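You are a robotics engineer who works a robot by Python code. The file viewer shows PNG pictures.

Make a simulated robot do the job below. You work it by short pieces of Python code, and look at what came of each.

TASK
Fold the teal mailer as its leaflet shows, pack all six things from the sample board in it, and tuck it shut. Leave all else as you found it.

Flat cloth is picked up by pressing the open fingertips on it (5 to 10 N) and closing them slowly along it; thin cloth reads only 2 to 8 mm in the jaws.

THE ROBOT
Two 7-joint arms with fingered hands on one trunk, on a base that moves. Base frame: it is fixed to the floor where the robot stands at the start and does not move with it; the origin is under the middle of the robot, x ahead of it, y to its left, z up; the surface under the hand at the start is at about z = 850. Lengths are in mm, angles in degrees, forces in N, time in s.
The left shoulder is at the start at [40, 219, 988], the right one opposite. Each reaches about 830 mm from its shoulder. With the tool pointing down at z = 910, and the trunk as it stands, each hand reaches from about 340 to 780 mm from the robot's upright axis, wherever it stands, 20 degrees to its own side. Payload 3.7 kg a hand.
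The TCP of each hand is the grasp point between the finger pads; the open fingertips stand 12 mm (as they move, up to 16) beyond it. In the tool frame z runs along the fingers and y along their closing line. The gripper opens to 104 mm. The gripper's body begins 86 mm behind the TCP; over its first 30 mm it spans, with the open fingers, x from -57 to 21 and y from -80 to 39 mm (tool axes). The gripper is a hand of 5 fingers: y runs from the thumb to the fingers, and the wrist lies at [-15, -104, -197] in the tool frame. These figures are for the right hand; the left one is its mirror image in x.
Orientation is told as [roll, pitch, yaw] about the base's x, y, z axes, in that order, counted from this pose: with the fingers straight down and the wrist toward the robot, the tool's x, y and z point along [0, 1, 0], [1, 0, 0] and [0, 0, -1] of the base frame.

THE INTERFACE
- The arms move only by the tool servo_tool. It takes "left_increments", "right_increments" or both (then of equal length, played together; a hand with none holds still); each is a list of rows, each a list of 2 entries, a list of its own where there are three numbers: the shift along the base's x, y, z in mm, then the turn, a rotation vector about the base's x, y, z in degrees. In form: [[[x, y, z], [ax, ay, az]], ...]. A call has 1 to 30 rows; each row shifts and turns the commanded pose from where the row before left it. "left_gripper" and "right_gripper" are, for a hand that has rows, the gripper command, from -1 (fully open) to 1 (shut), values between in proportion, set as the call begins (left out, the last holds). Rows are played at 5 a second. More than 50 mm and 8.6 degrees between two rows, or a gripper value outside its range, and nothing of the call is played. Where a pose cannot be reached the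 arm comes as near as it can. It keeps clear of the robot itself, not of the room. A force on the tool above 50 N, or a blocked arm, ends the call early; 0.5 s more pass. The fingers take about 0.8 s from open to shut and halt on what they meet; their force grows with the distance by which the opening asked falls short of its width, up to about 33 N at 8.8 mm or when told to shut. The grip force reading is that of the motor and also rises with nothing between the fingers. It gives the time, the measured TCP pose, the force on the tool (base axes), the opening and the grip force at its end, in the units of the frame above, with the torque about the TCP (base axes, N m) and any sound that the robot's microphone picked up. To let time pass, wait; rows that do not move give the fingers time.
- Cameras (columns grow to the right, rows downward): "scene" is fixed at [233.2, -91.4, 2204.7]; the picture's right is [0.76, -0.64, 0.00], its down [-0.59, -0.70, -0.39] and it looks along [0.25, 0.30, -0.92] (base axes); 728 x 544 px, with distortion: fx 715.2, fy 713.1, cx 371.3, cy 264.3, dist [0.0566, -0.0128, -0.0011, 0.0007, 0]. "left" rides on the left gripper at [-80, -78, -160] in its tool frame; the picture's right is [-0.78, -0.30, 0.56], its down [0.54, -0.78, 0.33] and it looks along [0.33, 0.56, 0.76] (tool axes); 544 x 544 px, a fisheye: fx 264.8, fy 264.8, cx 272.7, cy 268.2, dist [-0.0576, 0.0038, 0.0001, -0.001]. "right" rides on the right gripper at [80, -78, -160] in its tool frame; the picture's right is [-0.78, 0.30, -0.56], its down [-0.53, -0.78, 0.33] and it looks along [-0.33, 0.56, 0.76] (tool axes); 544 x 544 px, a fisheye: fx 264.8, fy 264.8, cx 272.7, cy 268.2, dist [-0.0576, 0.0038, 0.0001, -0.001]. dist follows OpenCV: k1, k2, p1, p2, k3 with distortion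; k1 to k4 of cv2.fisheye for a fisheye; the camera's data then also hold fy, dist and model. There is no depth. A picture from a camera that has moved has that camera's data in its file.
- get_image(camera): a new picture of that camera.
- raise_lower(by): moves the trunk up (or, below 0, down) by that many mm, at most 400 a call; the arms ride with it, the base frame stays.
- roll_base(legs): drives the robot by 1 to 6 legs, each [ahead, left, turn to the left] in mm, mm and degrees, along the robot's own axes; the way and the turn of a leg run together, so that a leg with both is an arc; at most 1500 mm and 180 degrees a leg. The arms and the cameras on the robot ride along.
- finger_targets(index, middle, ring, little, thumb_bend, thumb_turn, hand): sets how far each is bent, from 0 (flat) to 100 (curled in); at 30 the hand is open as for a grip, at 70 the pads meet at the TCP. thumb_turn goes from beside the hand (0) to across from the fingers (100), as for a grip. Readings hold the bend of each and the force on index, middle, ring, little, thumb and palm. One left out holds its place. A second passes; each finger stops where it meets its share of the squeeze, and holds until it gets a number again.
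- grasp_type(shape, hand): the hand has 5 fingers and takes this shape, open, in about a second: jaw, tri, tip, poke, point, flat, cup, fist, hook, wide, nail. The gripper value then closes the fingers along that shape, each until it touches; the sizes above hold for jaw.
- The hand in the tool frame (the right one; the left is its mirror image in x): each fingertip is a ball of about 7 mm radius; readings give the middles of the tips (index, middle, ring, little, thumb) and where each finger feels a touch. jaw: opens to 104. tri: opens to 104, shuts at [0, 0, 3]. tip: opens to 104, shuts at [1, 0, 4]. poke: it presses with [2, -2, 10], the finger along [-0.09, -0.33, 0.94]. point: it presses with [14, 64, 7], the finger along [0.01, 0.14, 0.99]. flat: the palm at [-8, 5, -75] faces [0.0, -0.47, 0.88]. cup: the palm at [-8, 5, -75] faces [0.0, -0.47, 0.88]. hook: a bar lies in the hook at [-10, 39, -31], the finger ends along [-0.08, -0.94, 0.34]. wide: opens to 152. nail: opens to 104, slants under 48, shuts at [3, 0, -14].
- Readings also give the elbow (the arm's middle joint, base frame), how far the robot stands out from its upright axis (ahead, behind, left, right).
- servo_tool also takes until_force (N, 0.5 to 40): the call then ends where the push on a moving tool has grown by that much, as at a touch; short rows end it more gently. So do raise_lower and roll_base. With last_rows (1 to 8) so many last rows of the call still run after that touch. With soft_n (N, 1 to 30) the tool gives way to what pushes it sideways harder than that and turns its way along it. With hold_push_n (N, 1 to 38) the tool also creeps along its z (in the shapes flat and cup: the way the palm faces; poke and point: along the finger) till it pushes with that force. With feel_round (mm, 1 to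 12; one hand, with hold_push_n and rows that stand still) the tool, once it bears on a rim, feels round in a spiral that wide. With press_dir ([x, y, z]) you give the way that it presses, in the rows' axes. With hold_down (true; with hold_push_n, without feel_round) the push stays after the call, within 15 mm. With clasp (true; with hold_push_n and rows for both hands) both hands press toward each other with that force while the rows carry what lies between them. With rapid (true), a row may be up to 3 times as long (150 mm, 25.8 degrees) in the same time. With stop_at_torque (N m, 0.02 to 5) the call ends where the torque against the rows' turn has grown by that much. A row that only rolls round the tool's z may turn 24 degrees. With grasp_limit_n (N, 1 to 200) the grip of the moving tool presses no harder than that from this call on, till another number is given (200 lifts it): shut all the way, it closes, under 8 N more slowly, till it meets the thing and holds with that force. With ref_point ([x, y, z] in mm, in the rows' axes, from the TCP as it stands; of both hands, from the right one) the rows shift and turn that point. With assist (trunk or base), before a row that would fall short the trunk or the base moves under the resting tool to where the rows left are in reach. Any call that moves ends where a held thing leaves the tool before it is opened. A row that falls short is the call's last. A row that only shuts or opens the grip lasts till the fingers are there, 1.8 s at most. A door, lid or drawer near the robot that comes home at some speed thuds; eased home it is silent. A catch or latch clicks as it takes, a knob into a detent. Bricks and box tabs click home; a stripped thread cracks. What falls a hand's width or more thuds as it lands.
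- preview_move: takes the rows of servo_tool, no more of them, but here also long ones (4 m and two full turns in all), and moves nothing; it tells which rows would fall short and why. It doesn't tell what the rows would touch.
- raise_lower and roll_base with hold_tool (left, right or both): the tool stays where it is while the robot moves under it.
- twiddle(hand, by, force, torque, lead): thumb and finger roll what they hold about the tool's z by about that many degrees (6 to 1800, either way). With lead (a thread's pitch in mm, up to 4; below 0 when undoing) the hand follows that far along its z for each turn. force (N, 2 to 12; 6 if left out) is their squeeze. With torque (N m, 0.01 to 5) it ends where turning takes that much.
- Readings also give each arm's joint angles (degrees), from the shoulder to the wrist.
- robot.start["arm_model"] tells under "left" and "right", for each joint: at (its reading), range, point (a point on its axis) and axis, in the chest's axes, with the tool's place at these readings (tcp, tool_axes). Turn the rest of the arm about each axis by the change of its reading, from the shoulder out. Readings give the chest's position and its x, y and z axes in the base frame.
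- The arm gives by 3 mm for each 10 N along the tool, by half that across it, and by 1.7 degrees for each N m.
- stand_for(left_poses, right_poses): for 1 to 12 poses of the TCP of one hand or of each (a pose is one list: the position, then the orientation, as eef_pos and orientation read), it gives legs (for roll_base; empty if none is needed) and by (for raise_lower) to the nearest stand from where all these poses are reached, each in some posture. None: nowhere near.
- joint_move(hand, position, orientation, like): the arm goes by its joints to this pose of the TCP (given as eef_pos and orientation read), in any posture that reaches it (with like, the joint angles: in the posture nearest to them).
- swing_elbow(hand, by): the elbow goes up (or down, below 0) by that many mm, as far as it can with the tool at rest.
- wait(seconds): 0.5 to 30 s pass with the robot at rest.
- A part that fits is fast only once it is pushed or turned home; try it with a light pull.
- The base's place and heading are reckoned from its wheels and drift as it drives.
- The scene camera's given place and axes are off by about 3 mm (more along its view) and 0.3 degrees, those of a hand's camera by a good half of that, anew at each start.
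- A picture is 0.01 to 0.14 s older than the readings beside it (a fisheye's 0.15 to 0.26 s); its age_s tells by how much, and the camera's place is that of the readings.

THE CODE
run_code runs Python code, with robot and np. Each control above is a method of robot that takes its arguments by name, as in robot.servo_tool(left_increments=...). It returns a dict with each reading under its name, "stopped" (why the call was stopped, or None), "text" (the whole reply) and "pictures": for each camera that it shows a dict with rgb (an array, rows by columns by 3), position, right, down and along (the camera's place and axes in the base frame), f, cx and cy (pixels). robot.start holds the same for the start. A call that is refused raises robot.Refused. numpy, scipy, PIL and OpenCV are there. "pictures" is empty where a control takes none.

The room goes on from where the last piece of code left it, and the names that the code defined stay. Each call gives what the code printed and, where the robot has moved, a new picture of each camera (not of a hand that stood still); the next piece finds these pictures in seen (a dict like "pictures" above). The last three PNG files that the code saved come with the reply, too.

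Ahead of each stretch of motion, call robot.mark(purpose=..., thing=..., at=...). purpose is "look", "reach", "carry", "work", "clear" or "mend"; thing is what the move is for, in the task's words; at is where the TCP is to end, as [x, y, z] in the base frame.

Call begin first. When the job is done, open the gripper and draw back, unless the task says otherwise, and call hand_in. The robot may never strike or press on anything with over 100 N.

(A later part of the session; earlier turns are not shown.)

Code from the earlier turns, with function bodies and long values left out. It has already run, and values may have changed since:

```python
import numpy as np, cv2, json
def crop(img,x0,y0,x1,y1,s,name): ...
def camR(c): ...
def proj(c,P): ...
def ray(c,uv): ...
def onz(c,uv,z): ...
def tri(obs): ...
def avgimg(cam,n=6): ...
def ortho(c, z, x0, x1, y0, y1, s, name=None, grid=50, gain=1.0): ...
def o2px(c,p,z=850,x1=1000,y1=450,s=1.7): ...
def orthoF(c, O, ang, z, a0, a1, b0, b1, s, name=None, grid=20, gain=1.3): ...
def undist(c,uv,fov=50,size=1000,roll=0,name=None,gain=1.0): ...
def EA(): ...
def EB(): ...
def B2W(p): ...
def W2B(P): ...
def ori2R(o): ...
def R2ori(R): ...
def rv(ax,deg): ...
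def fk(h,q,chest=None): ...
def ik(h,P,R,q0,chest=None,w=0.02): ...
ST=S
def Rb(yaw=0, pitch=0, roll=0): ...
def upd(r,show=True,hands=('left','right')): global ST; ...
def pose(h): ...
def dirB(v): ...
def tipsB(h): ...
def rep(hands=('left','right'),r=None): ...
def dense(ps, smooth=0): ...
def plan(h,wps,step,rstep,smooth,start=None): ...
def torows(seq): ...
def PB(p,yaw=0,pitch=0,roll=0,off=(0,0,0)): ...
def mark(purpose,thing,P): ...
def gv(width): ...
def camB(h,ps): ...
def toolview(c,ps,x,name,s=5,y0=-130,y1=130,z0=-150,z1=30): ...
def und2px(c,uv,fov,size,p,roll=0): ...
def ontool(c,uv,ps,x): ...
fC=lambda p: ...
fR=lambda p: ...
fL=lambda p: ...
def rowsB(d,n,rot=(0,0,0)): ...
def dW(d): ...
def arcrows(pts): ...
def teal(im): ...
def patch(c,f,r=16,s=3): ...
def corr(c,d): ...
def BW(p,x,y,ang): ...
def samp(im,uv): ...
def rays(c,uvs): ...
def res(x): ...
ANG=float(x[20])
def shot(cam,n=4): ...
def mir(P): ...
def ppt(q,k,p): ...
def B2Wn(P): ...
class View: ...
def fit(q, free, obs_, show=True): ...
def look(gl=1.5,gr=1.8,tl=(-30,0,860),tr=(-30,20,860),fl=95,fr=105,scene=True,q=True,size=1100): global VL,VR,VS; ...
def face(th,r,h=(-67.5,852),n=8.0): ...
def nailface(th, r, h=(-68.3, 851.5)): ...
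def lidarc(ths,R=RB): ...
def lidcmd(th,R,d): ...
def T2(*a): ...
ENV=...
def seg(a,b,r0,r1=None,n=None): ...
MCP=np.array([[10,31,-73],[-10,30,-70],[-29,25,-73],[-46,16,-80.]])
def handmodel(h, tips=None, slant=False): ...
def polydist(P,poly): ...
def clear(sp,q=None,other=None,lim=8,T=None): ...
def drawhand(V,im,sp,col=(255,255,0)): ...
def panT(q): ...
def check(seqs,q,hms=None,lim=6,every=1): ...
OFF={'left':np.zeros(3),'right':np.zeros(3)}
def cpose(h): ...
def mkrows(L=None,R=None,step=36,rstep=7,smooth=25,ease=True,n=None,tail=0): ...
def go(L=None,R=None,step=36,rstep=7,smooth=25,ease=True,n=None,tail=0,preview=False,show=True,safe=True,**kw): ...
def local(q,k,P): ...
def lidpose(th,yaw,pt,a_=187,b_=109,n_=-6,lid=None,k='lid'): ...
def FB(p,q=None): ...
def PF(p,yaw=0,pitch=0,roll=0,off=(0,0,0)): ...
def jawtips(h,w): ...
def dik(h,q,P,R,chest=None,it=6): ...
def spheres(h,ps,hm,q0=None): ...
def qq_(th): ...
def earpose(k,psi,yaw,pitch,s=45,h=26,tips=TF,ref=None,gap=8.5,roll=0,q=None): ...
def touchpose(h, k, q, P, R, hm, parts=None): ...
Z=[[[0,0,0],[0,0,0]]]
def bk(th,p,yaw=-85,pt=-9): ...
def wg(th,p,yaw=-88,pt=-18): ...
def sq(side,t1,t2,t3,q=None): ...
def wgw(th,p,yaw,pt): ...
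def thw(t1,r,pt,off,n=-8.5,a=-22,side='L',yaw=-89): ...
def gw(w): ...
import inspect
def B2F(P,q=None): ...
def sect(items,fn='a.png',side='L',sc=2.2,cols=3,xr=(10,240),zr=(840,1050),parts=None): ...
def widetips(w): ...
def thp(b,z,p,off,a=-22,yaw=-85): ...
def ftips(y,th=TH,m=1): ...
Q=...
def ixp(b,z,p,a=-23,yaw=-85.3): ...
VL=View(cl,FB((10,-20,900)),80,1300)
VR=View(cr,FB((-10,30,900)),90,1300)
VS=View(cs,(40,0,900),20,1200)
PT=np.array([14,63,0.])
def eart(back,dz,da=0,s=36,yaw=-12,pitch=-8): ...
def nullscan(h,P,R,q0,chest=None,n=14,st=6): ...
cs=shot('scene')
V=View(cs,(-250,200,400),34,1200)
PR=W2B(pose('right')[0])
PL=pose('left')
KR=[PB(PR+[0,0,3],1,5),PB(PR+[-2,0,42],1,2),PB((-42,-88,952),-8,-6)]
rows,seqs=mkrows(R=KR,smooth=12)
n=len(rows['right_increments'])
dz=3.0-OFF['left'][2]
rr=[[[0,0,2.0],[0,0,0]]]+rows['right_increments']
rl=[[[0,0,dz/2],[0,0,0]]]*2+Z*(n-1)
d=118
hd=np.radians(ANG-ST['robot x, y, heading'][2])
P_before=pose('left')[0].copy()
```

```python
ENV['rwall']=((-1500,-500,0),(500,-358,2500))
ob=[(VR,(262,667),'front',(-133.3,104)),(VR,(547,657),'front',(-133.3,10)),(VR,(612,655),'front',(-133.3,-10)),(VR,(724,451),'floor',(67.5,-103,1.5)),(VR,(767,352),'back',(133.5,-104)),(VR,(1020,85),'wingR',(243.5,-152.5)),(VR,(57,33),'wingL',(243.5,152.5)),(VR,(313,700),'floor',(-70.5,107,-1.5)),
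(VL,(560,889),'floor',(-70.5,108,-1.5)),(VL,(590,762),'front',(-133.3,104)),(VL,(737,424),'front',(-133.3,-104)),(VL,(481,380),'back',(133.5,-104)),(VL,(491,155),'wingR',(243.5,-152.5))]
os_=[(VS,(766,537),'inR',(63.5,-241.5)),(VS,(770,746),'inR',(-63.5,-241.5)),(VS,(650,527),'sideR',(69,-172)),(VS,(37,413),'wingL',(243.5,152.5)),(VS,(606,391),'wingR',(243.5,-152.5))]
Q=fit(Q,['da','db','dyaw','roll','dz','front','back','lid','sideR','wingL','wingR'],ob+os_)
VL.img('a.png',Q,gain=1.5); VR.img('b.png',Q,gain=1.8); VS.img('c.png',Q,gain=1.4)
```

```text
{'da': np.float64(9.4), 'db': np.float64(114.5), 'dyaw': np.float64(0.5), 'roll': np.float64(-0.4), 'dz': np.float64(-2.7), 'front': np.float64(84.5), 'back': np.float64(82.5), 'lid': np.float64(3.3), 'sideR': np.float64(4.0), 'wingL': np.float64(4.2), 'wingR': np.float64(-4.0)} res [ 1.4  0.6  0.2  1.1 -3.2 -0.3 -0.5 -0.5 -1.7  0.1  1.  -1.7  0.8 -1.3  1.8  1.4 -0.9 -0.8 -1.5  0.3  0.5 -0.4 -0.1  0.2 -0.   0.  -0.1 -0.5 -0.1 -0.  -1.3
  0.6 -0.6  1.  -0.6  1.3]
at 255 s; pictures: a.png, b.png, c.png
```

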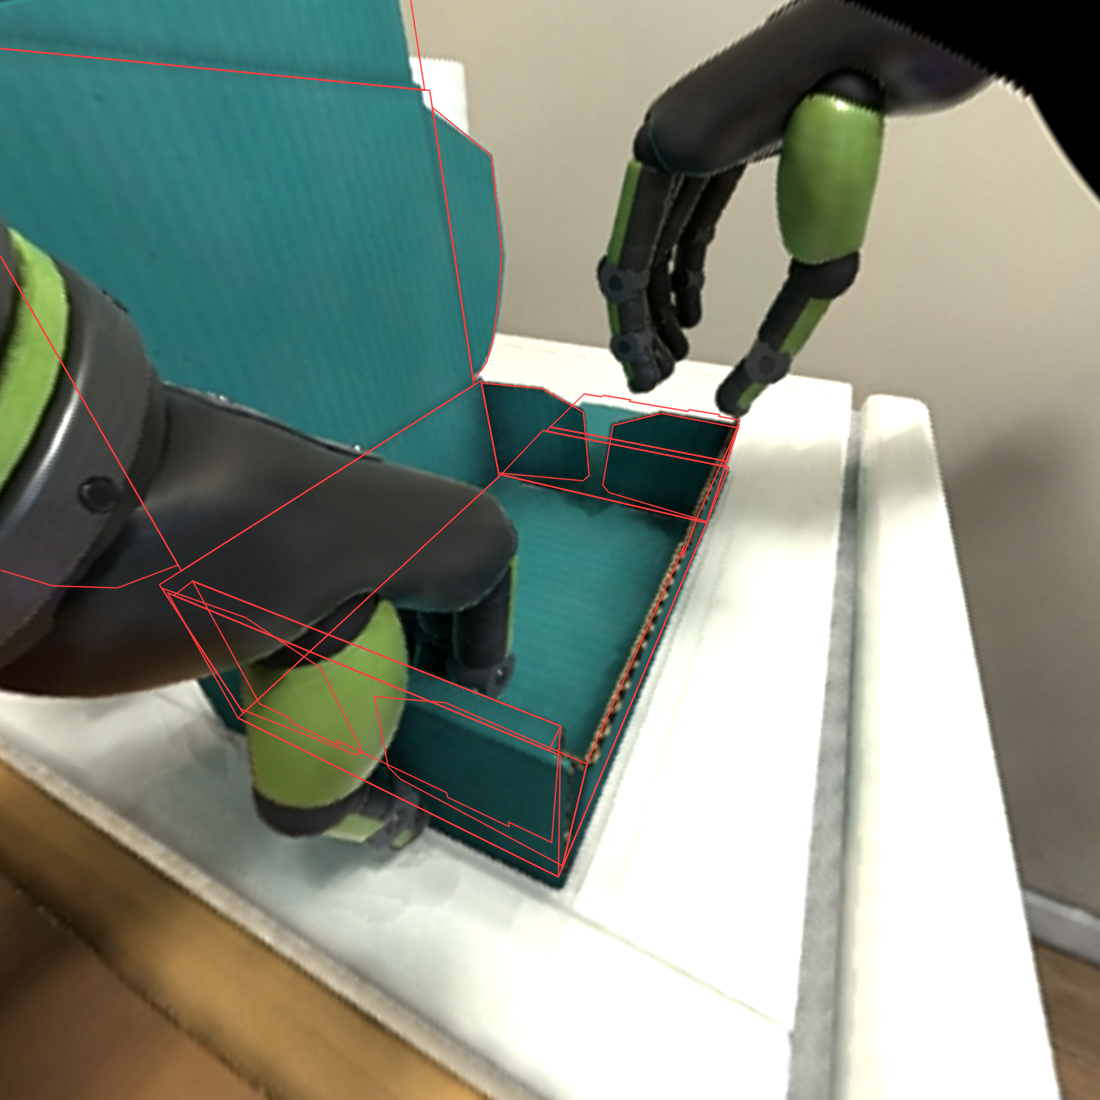

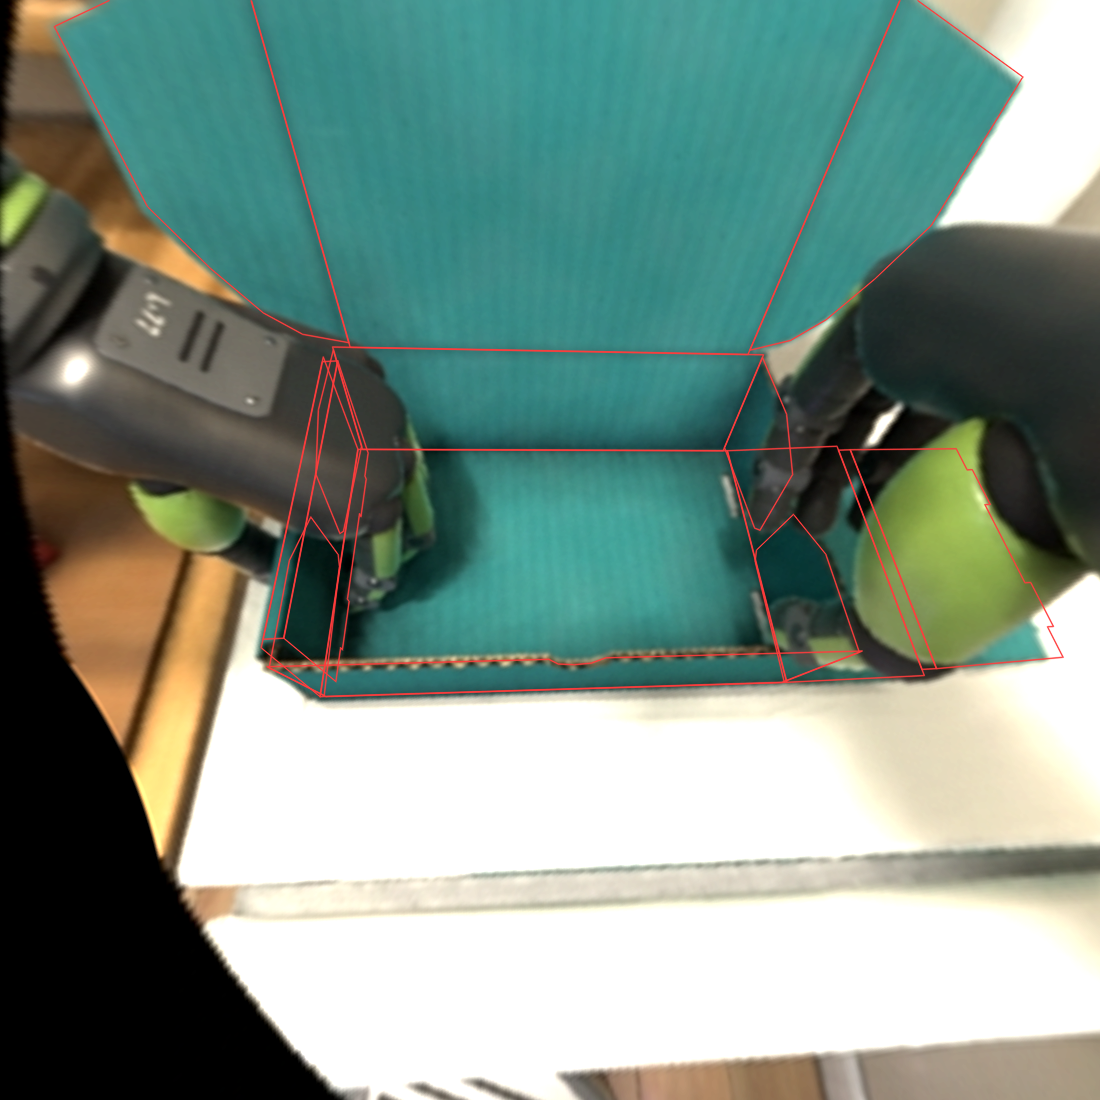

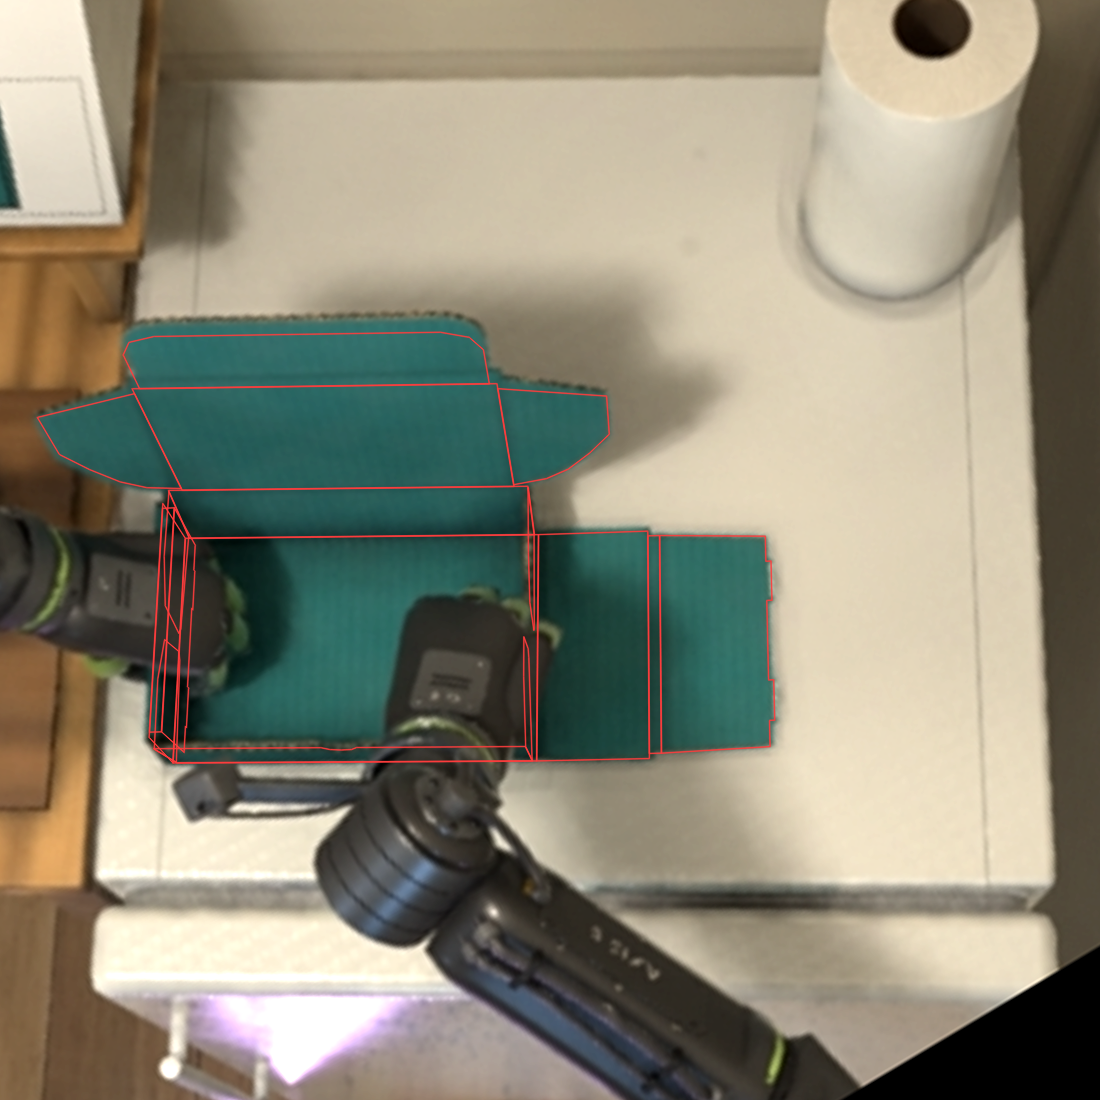

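```python
Q.update(dz=0,roll=0,sideR=0,lid=0)
Q=fit(Q,['da','db','dyaw','front','back','wingL','wingR'],ob+os_)
kp=PF((-50,102.5,927),15,-22,off=PT)
mark('reach','teal mailer: left side wall top',kp)
upd(robot.grasp_type(shape='point',hand='right'))
print(ST['right_fingertips'],tipsB('right'))
hmP=handmodel('right'); PT=np.array(ST['right_fingertips'][0])
spL=spheres('left',pose('left'),handmodel('left'),np.array(ST['left_joint angles'],float))
print(B2F(tipsB('left')))
for yaw in (0,15,30):
    for p in (-15,-25):
      for a in (-52,-58):
        k=PF((a,102.5,927),yaw,p,off=PT); q=np.array(ST['right_joint angles'],float); sp=spheres('right',k,hmP,q); sp=spheres('right',k,hmP,q)
        print(yaw,p,a,q.round(),sp['forearm'][0,:3].round(),clear(sp,Q,spL,6))
look(tl=(-10,120,920),tr=(-10,160,900),fl=90,fr=90,scene=False)
```

```text
{'da': np.float64(9.2), 'db': np.float64(115.5), 'dyaw': np.float64(0.7), 'front': np.float64(84.1), 'back': np.float64(84.1), 'wingL': np.float64(8.0), 'wingR': np.float64(-2.0)} res [-0.3 -0.6  0.   0.7 -3.1 -0.5 -0.4 -1.6 -1.2 -0.2  2.2 -2.4  0.9 -4.4  0.4  0.2 -1.1 -1.2 -2.2 -2.3 -0.3 -1.6 -0.7 -1.  -0.9 -0.6 -1.2  0.1 -0.9  0.4 -1.9
  0.6 -1.4  1.3 -0.6  1. ]
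t 256.6 stopped: None
   | left_touch: [[-6.6, 1.3, 3.5], [13.4, 0.5, 2.6], [25.3, 2.5, -2.9], [43.3, -1.5, -11.9], [0.5, -8.7, 0.9]]
  left tcpB [-12.6 215.7 863.4] rpyB [ -0.6   2.3 -89.6] F [-0.5  0.2 -0.3] w 3.8 ff [19.4, 8.8, 0.6, 1.1, 28.5, 0.0] elbowB [-168.6  554.1 1044.1]
  right tcpB [-42.9  47.7 947.6] rpyB [-0.2 -5.4 -8.1] F [-0.3  0.1 -0.1] w 0.0 ff [0.0, 0.0, 0.0, 0.0, 0.0, 0.0] elbowB [-331.8 -170.5 1028.7]
[[13.9, 65.9, -2.0], [-10.9, -8.0, -51.4], [-24.5, -10.4, -59.3], [-37.7, -10.4, -62.8], [17.7, 35.1, -27.1]] [[  23.9   52.2  955.7]
 [ -57.1   38.9  998.1]
 [ -62.1   25.9 1005.7]
 [ -64.3   12.9 1009.3]
 [  -8.3   60.7  977.8]]
[[-26.   96.4 860.5]
 [ -8.   96.5 859.4]
 [  6.1  95.2 864.9]
 [ 22.6  96.2 874.9]
 [-20.7 115.2 862.8]]
0 -15 -52 [ 66.   1. -79. 110.  18. -95.  72.] [-309.  -92.  992.] index/other palm:5 indextip/efL:4 indextip/sideL:2 indextip/ridgeL:1 indextip/inL:1 indextip/other palm:12
0 -15 -58 [ 65.   2. -79. 111.  18. -96.  73.] [-310.  -93.  991.] index/other palm:11 indextip/efL:4 indextip/sideL:2 indextip/ridgeL:1 indextip/inL:1
0 -25 -52 [ 62.   3. -85. 113.   4. -92.  76.] [-321.  -99.  973.] index/other palm:8 indextip/efL:4 indextip/sideL:2 indextip/ridgeL:1 indextip/inL:1
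0 -25 -58 [ 62.   4. -85. 114.   3. -93.  76.] [-321. -100.  973.] indextip/efL:4 indextip/sideL:2 indextip/ridgeL:1 indextip/inL:1
15 -15 -52 [ 64.  10. -75. 112.  25. -80.  56.] [-330. -135.  984.] index/other palm:5 indextip/efL:4 indextip/sideL:2 indextip/ridgeL:1 indextip/inL:1 indextip/other palm:12
15 -15 -58 [ 63.  10. -75. 114.  25. -81.  57.] [-332. -136.  983.] index/other palm:10 indextip/efL:4 indextip/sideL:2 indextip/ridgeL:1 indextip/inL:1
15 -25 -52 [ 59.  13. -78. 116.  10. -73.  61.] [-350. -146.  962.] index/other palm:8 indextip/efL:4 indextip/sideL:2 indextip/ridgeL:1 indextip/inL:1
15 -25 -58 [ 59.  14. -79. 117.  10. -74.  62.] [-351. -147.  961.] indextip/efL:4 indextip/sideL:2 indextip/ridgeL:1 indextip/inL:1
30 -15 -52 [ 63.  16. -71. 109.  39. -65.  37.] [-347. -165.  987.] index/other palm:4 indextip/efL:4 indextip/sideL:2 indextip/ridgeL:1 indextip/inL:1 indextip/other palm:12
30 -15 -58 [ 63.  17. -71. 111.  38. -66.  38.] [-348. -167.  986.] index/other palm:10 indextip/efL:4 indextip/sideL:2 indextip/ridgeL:1 indextip/inL:1
30 -25 -52 [ 58.  20. -73. 113.  26. -54.  42.] [-371. -179.  965.] index/other palm:7 indextip/efL:4 indextip/sideL:2 indextip/ridgeL:1 indextip/inL:1
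30 -25 -58 [ 58.  21. -73. 114.  26. -55.  42.] [-373. -180.  963.] indextip/efL:4 indextip/sideL:2 indextip/ridgeL:1 indextip/inL:1
at 257 s; pictures: scene, right, a.png, b.png
```

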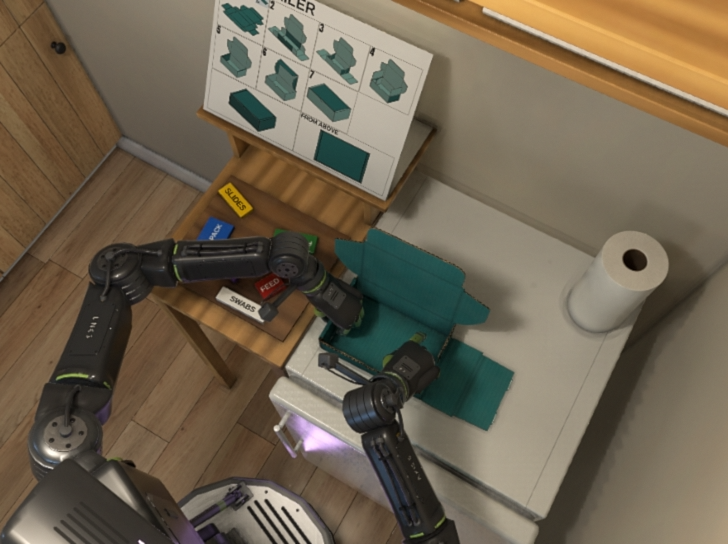

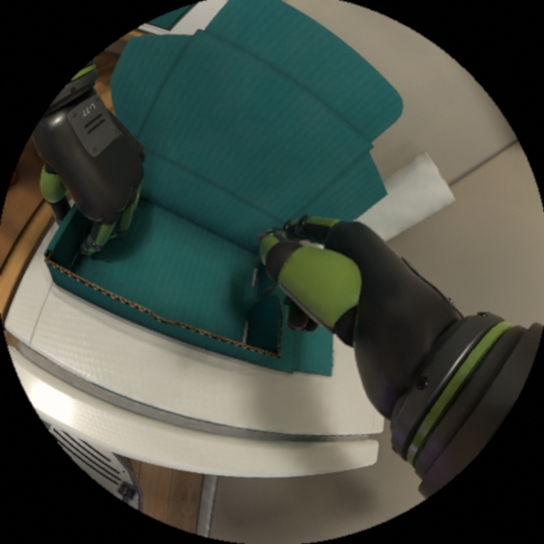

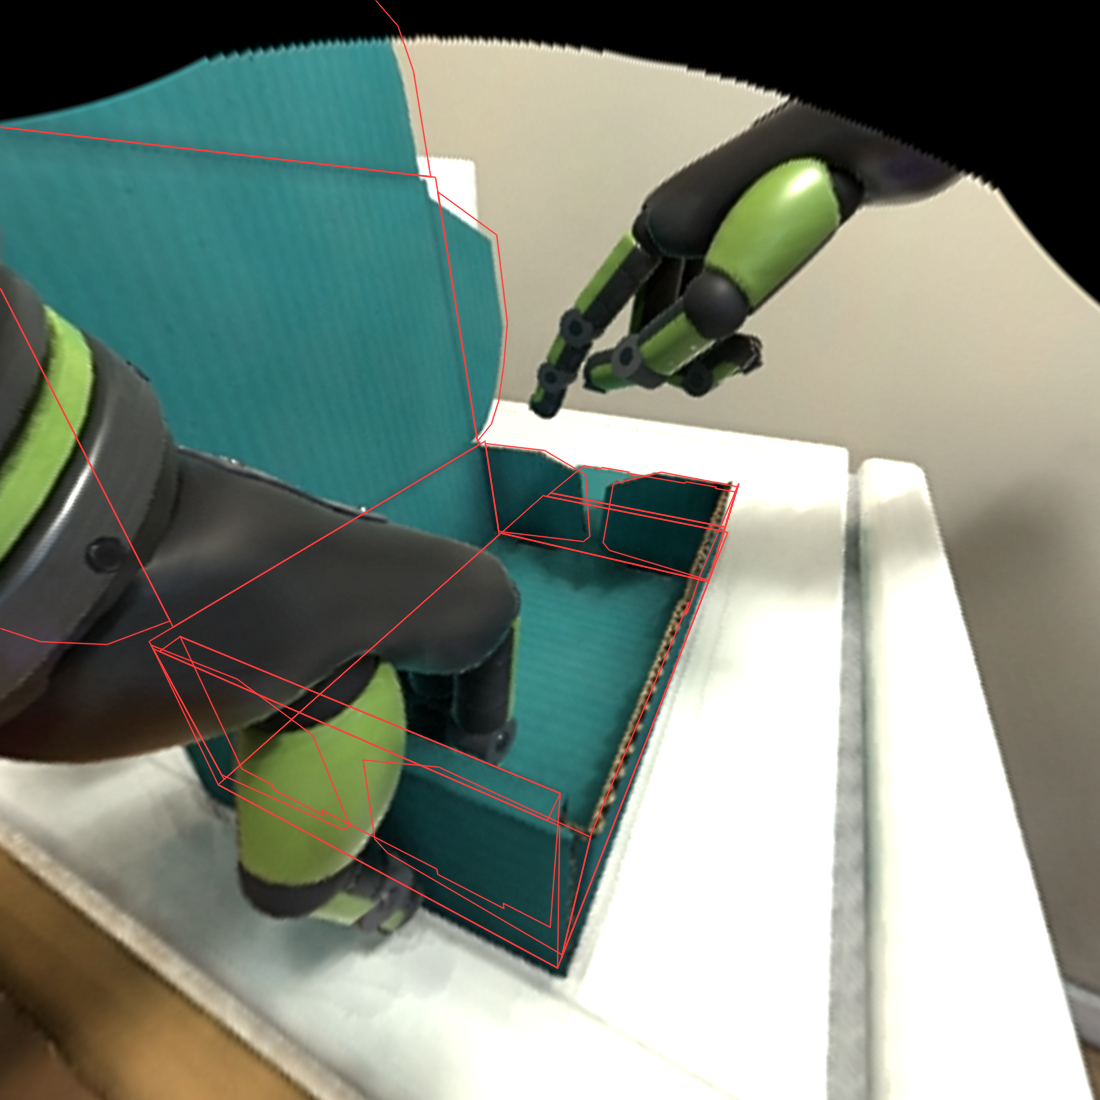

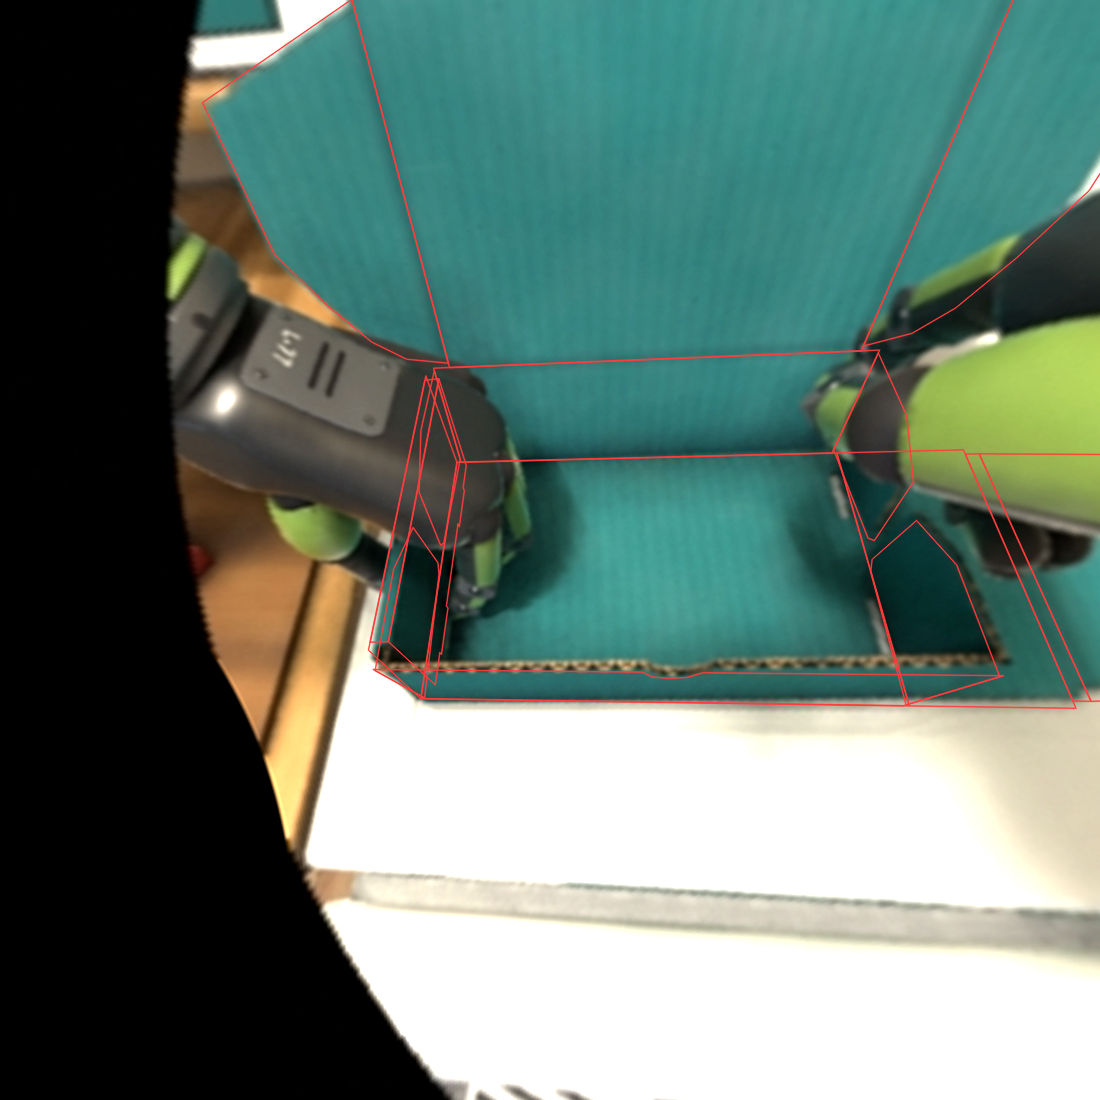

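```python
print(MCP)
for yaw in (0,15,30):
    for p in (-5,5,15):
      for roll in (0,):
        k=PF((-58,102.5,927),yaw,p,roll,off=PT); q=np.array(ST['right_joint angles'],float); sp=spheres('right',k,hmP,q); sp=spheres('right',k,hmP,q)
        print(yaw,p,roll,q.round(),sp['forearm'][0,:3].round(),clear(sp,None,spL,10))
V=View(shot('right'),FB((-50,100,910)),35,1000); V.img('b.png',Q,gain=2.2)
V2=View(shot('left'),FB((-50,100,910)),45,1000); V2.img('a.png',Q,gain=2.2)
```

```text
[[ 10.  31. -73.]
 [-10.  30. -70.]
 [-29.  25. -73.]
 [-46.  16. -80.]]
0 -5 0 [ 68.  -1. -74. 106.  31. -99.  69.] [-300.  -82. 1007.] index/other thumb:18 index/other palm:7 indextip/other thumb:20 indextip/other palm:16
0 5 0 [  71.   -4.  -69.   98.   41. -102.   64.] [-291.  -69. 1023.] index/other thumb:15 index/other palm:4 indextip/other thumb:19 indextip/other palm:15
0 15 0 [  74.   -7.  -65.   88.   51. -105.   60.] [-283.  -53. 1041.] index/other thumb:13 index/other palm:-1 indextip/other thumb:18 indextip/other palm:15
15 -5 0 [ 68.   6. -71. 108.  38. -87.  53.] [-314. -120. 1005.] index/other thumb:18 index/other palm:7 indextip/other thumb:20 indextip/other palm:16
15 5 0 [ 71.   2. -68.  99.  48. -93.  49.] [-299. -100. 1026.] index/other thumb:15 index/other palm:4 indextip/other thumb:19 indextip/other palm:15
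15 15 0 [ 76.  -3. -66.  88.  57. -98.  44.] [-286.  -78. 1049.] index/other thumb:12 index/other palm:-1 indextip/other thumb:18 indextip/other palm:15
30 -5 0 [ 68.  12. -69. 105.  49. -76.  34.] [-325. -147. 1009.] index/other thumb:18 index/other palm:7 indextip/other thumb:20 indextip/other palm:16
30 5 0 [ 73.   6. -67.  96.  57. -84.  31.] [-305. -123. 1033.] index/other thumb:14 index/other palm:4 indextip/other thumb:19 indextip/other palm:15
30 15 0 [ 78.   0. -67.  85.  64. -91.  27.] [-288.  -94. 1060.] index/other thumb:11 index/other palm:-1 indextip/other thumb:18 indextip/other palm:15
at 257 s; pictures: b.png, a.png
```

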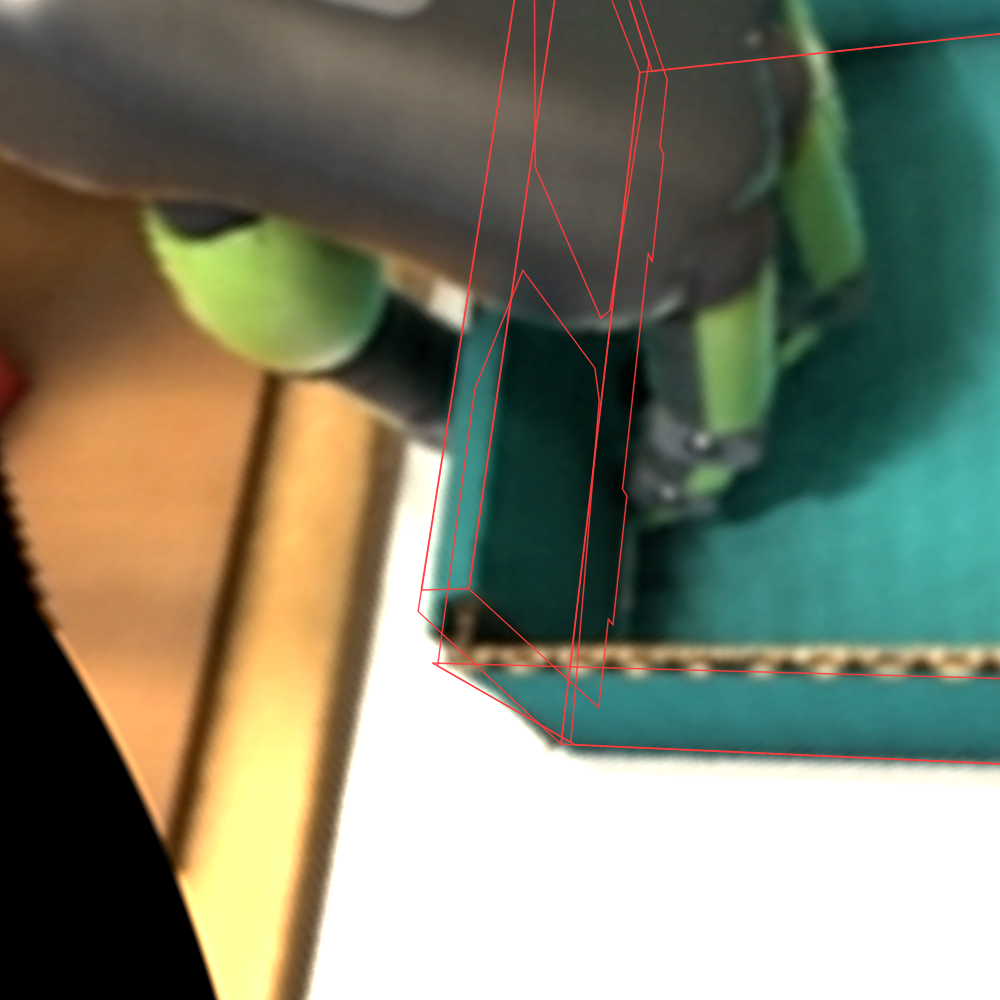

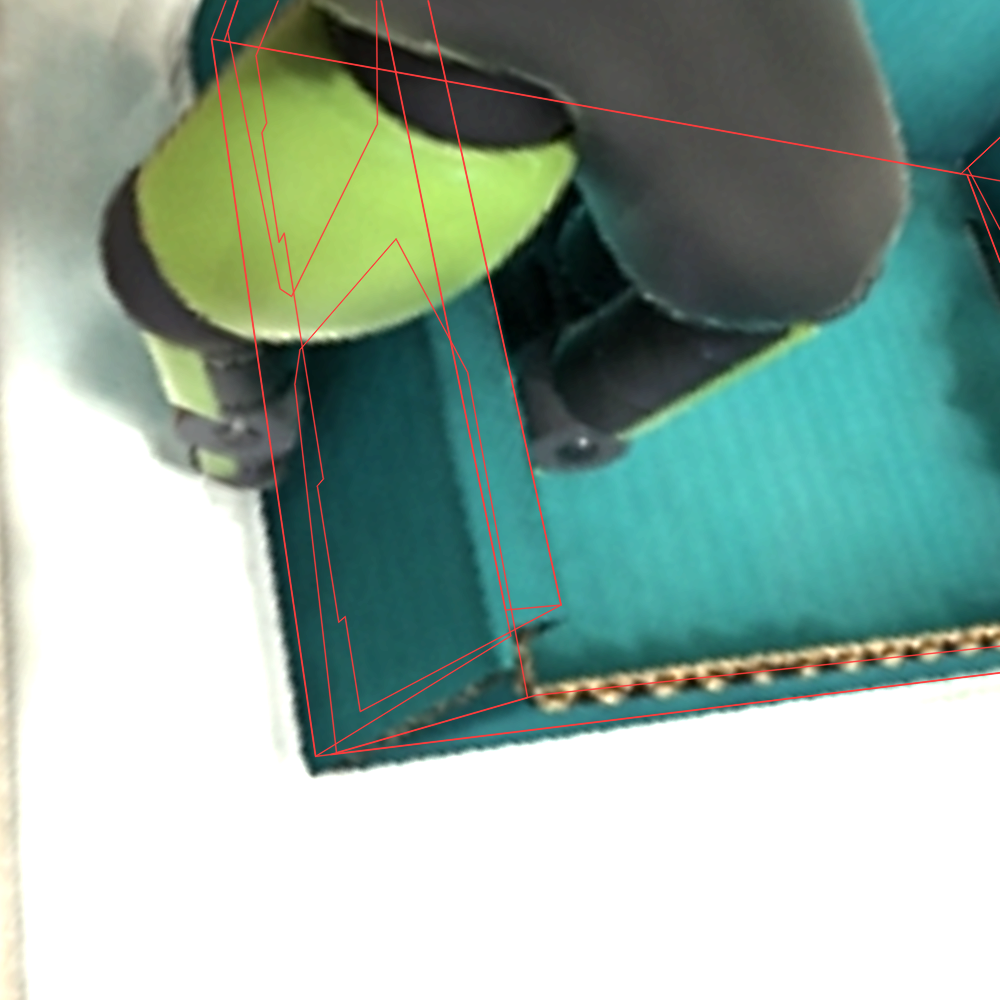

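```python
K=[PF((-45,20,955),8,-3,off=PT),PF((-64,80,945),20,0,off=PT),PF((-60,102.5,935),20,0,off=PT)]
s=go(R=K,preview=True,smooth=14); check(s,Q,hms={'right':hmP},lim=3)
mark('reach','teal mailer: left side wall top',K[-1])
go(R=K,smooth=14,grasp_limit_n=200)
print(B2F(tipsB('right')[0]))
V=View(shot('right'),FB((-50,100,910)),45,1000); V.img('b.png',Q,gain=2.2)
V2=View(shot('left'),FB((-50,100,920)),55,1000); V2.img('a.png',None,gain=2.2)
```

```text
6 rows; every row is in reach
t 258.4 stopped: None
   | left_touch: [[-6.5, 1.2, 2.8], [9.9, -0.4, 3.2], [25.7, -0.1, -1.1], [42.4, -1.8, -11.5], [0.3, -9.2, 1.4]]
   | right joints allow a turn about the tool's z of: [110.0, -140.0]
  right tcpB [-113.4  181.9  932. ] rpyB [ 0.1  0.1 20.8] F [-0.3  0.  -0.2] w 96.0 ff [0.1, 0.1, 0.1, 0.1, 0.0, 0.0] elbowB [-312.  -120.  1016.4]
[-68.5 102.  932.3]
at 258 s; pictures: scene, right, b.png, a.png
```

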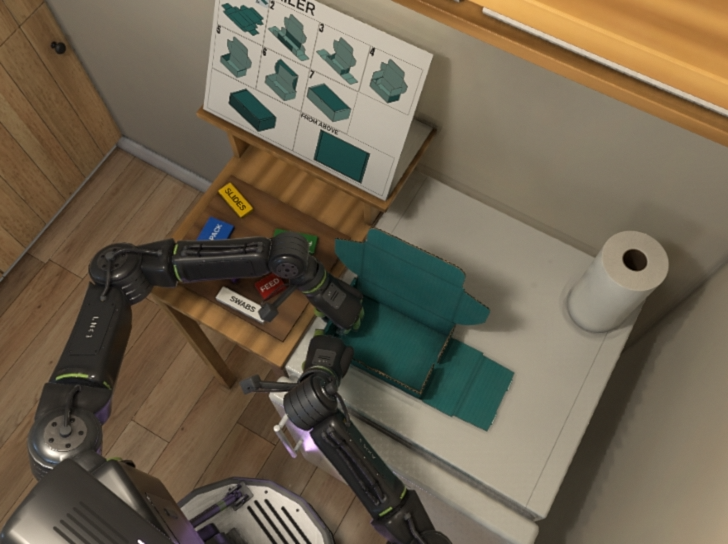

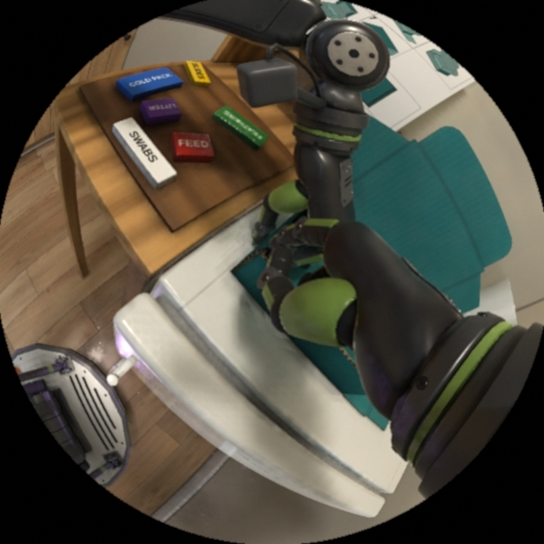

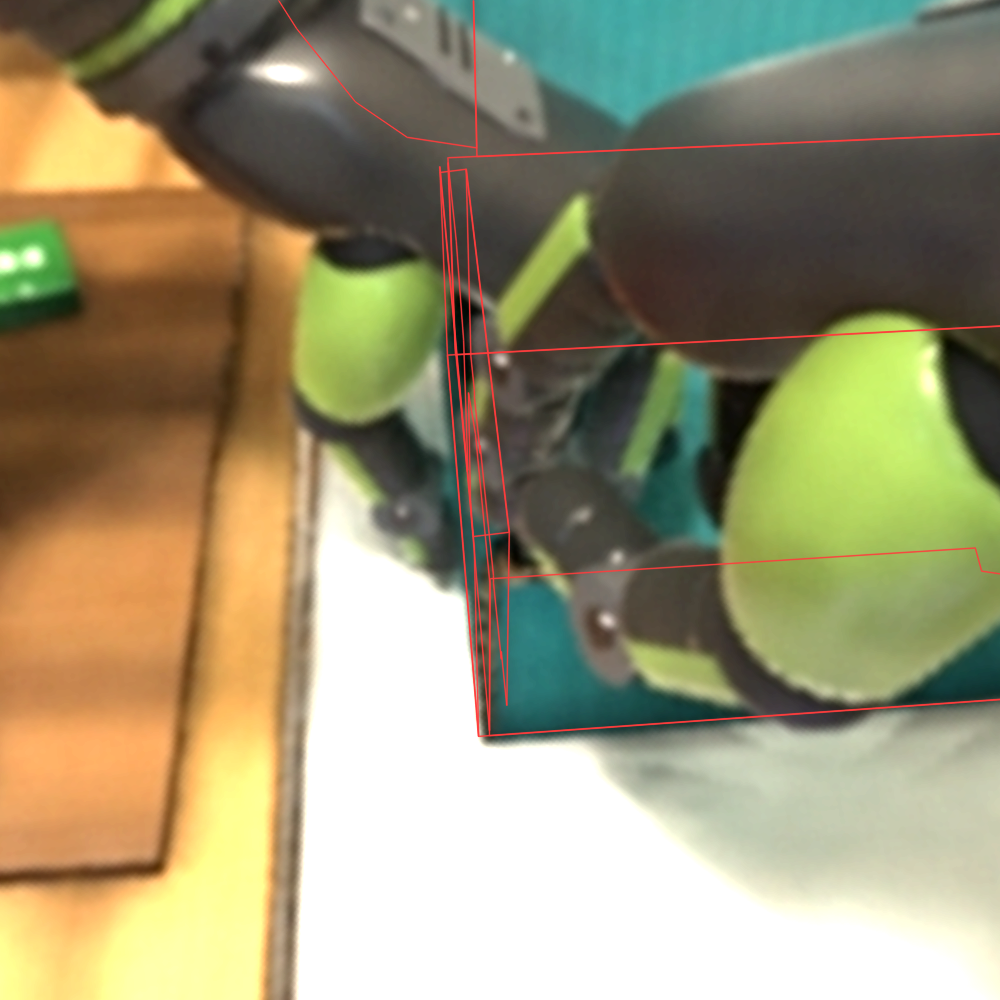

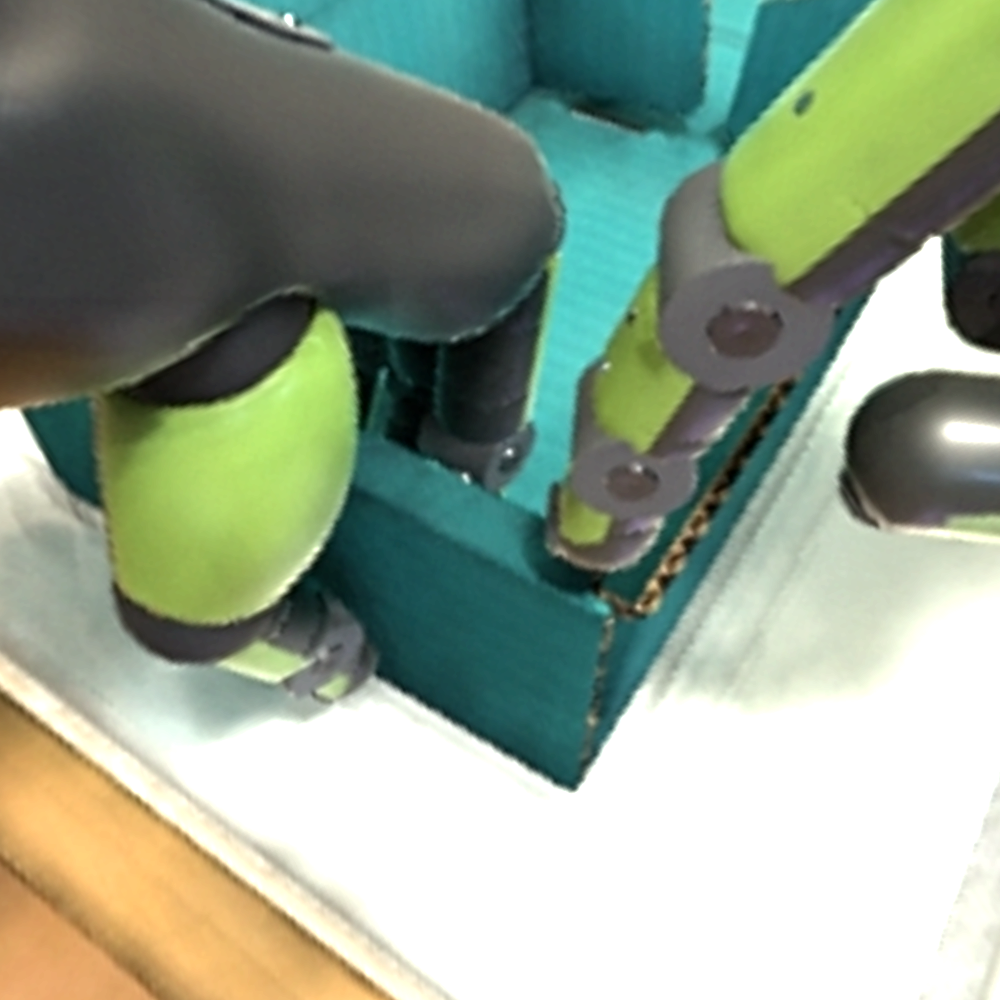

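```python
print(ST['right_fingertips'])
PT=np.array(ST['right_fingertips'][0]); hmP=handmodel('right')
k=PF((-56,102,928.5),20,2,off=PT)
spL=spheres('left',pose('left'),handmodel('left'),np.array(ST['left_joint angles'],float)); print(clear(spheres('right',k,hmP),None,spL,6))
mark('work','teal mailer: left inner wall tabs',k)
upd(robot.servo_tool(left_increments=rowsB((0,0,-0.8),1),grasp_limit_n=6),hands=['left'])
go(R=[k],n=2)
r=upd(robot.servo_tool(right_increments=Z*8,hold_push_n=24,press_dir=[0,0,-1]))
print([l for l in r['text'].split('\n') if not l.startswith(('left_','right_'))])
print(B2F(tipsB('right')[0]),ST['right_fingertips'][0])
V=View(shot('right'),FB((-50,100,910)),45,1000); V.img('b.png',None,gain=2.2)
V2=View(shot('left'),FB((-50,100,920)),55,1000); V2.img('a.png',None,gain=2.2)
```

```text
[[13.8, 61.9, -0.4], [-10.0, -6.6, -57.9], [-25.3, -10.2, -61.8], [-37.2, -9.1, -66.6], [17.7, 31.0, -26.4]]
index/other palm:1
t 259.1 stopped: None
   | left_touch: [[-5.0, 0.5, 4.4], [11.0, -1.7, 3.0], -, -, [2.6, -9.0, 1.3]]
   | left joints allow a turn about the tool's z of: [140.0, -70.0]
  left tcpB [-12.3 215.9 863.4] rpyB [ -0.5   2.3 -89.6] F [ 0.9 -0.   2.6] w 5.6 ff [8.9, 3.0, 0.0, 0.3, 10.8, 0.0] elbowB [-168.6  554.1 1044.1]
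t 260.0 stopped: None
   | left_touch: [[-5.6, -0.4, 3.4], [10.1, -1.5, 3.1], -, [41.9, -2.3, -11.9], [0.9, -10.6, 2.2]]
   | right joints allow a turn about the tool's z of: [100.0, -120.0]
  right tcpB [-97.4 182.7 930.6] rpyB [ 0.   2.1 20.7] F [-0.1 -0.2  1.1] w 96.0 ff [0.0, 0.0, 0.0, 0.0, 0.0, 0.1] elbowB [-303.6 -110.4 1027.8]
t 262.0 stopped: None
   | left_mean force: [2.3, 1.15, 1.43]
   | left_touch: [[-4.4, 1.2, 6.1], [8.9, -0.6, 6.5], -, -, [1.4, -10.7, 1.9]]
   | right_mean force: [-4.12, -4.07, 15.88]
   | right_touch: [[14.5, 69.0, 4.0], -, -, -, -]
   | right joints allow a turn about the tool's z of: [100.0, -120.0]
  left tcpB [-11.8 216.6 864.2] rpyB [ -0.2   2.5 -89.4] F [ 4.4 -0.6  1. ] w 7.3 ff [6.2, 1.3, 0.0, 0.0, 5.1, 0.1] elbowB [-166.7  548.  1041.3]
  right tcpB [-97.3 184.8 922.2] rpyB [ 0.8 -1.6 21. ] F [-6.2 -2.9 21.7] w 0.0 ff [22.4, 0.0, 0.0, 0.0, 0.0, 0.0] elbowB [-312.3 -118.2 1012.3]
['time: 262.0', "right joints allow a turn about the tool's z of: [100.0, -120.0]", 'trunk travel left (down, up): [-357.0, 115.0]', 'robot x, y, heading: [-42.4, 111.2, 0.0]', 'stands out: [575.0, 371.0, 521.0, 296.0]', 'chest position: [-41.7, 110.3, 1119.9]', 'chest axes: [[1.0, -0.0013, 0.0006], [0.0013, 1.0, 0.0], [-0.0006, 0.0, 1.0]]']
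[-50.8 106.3 923.9] [14.5, 63.9, 0.3]
at 262 s; pictures: scene, right, b.png, a.png
```

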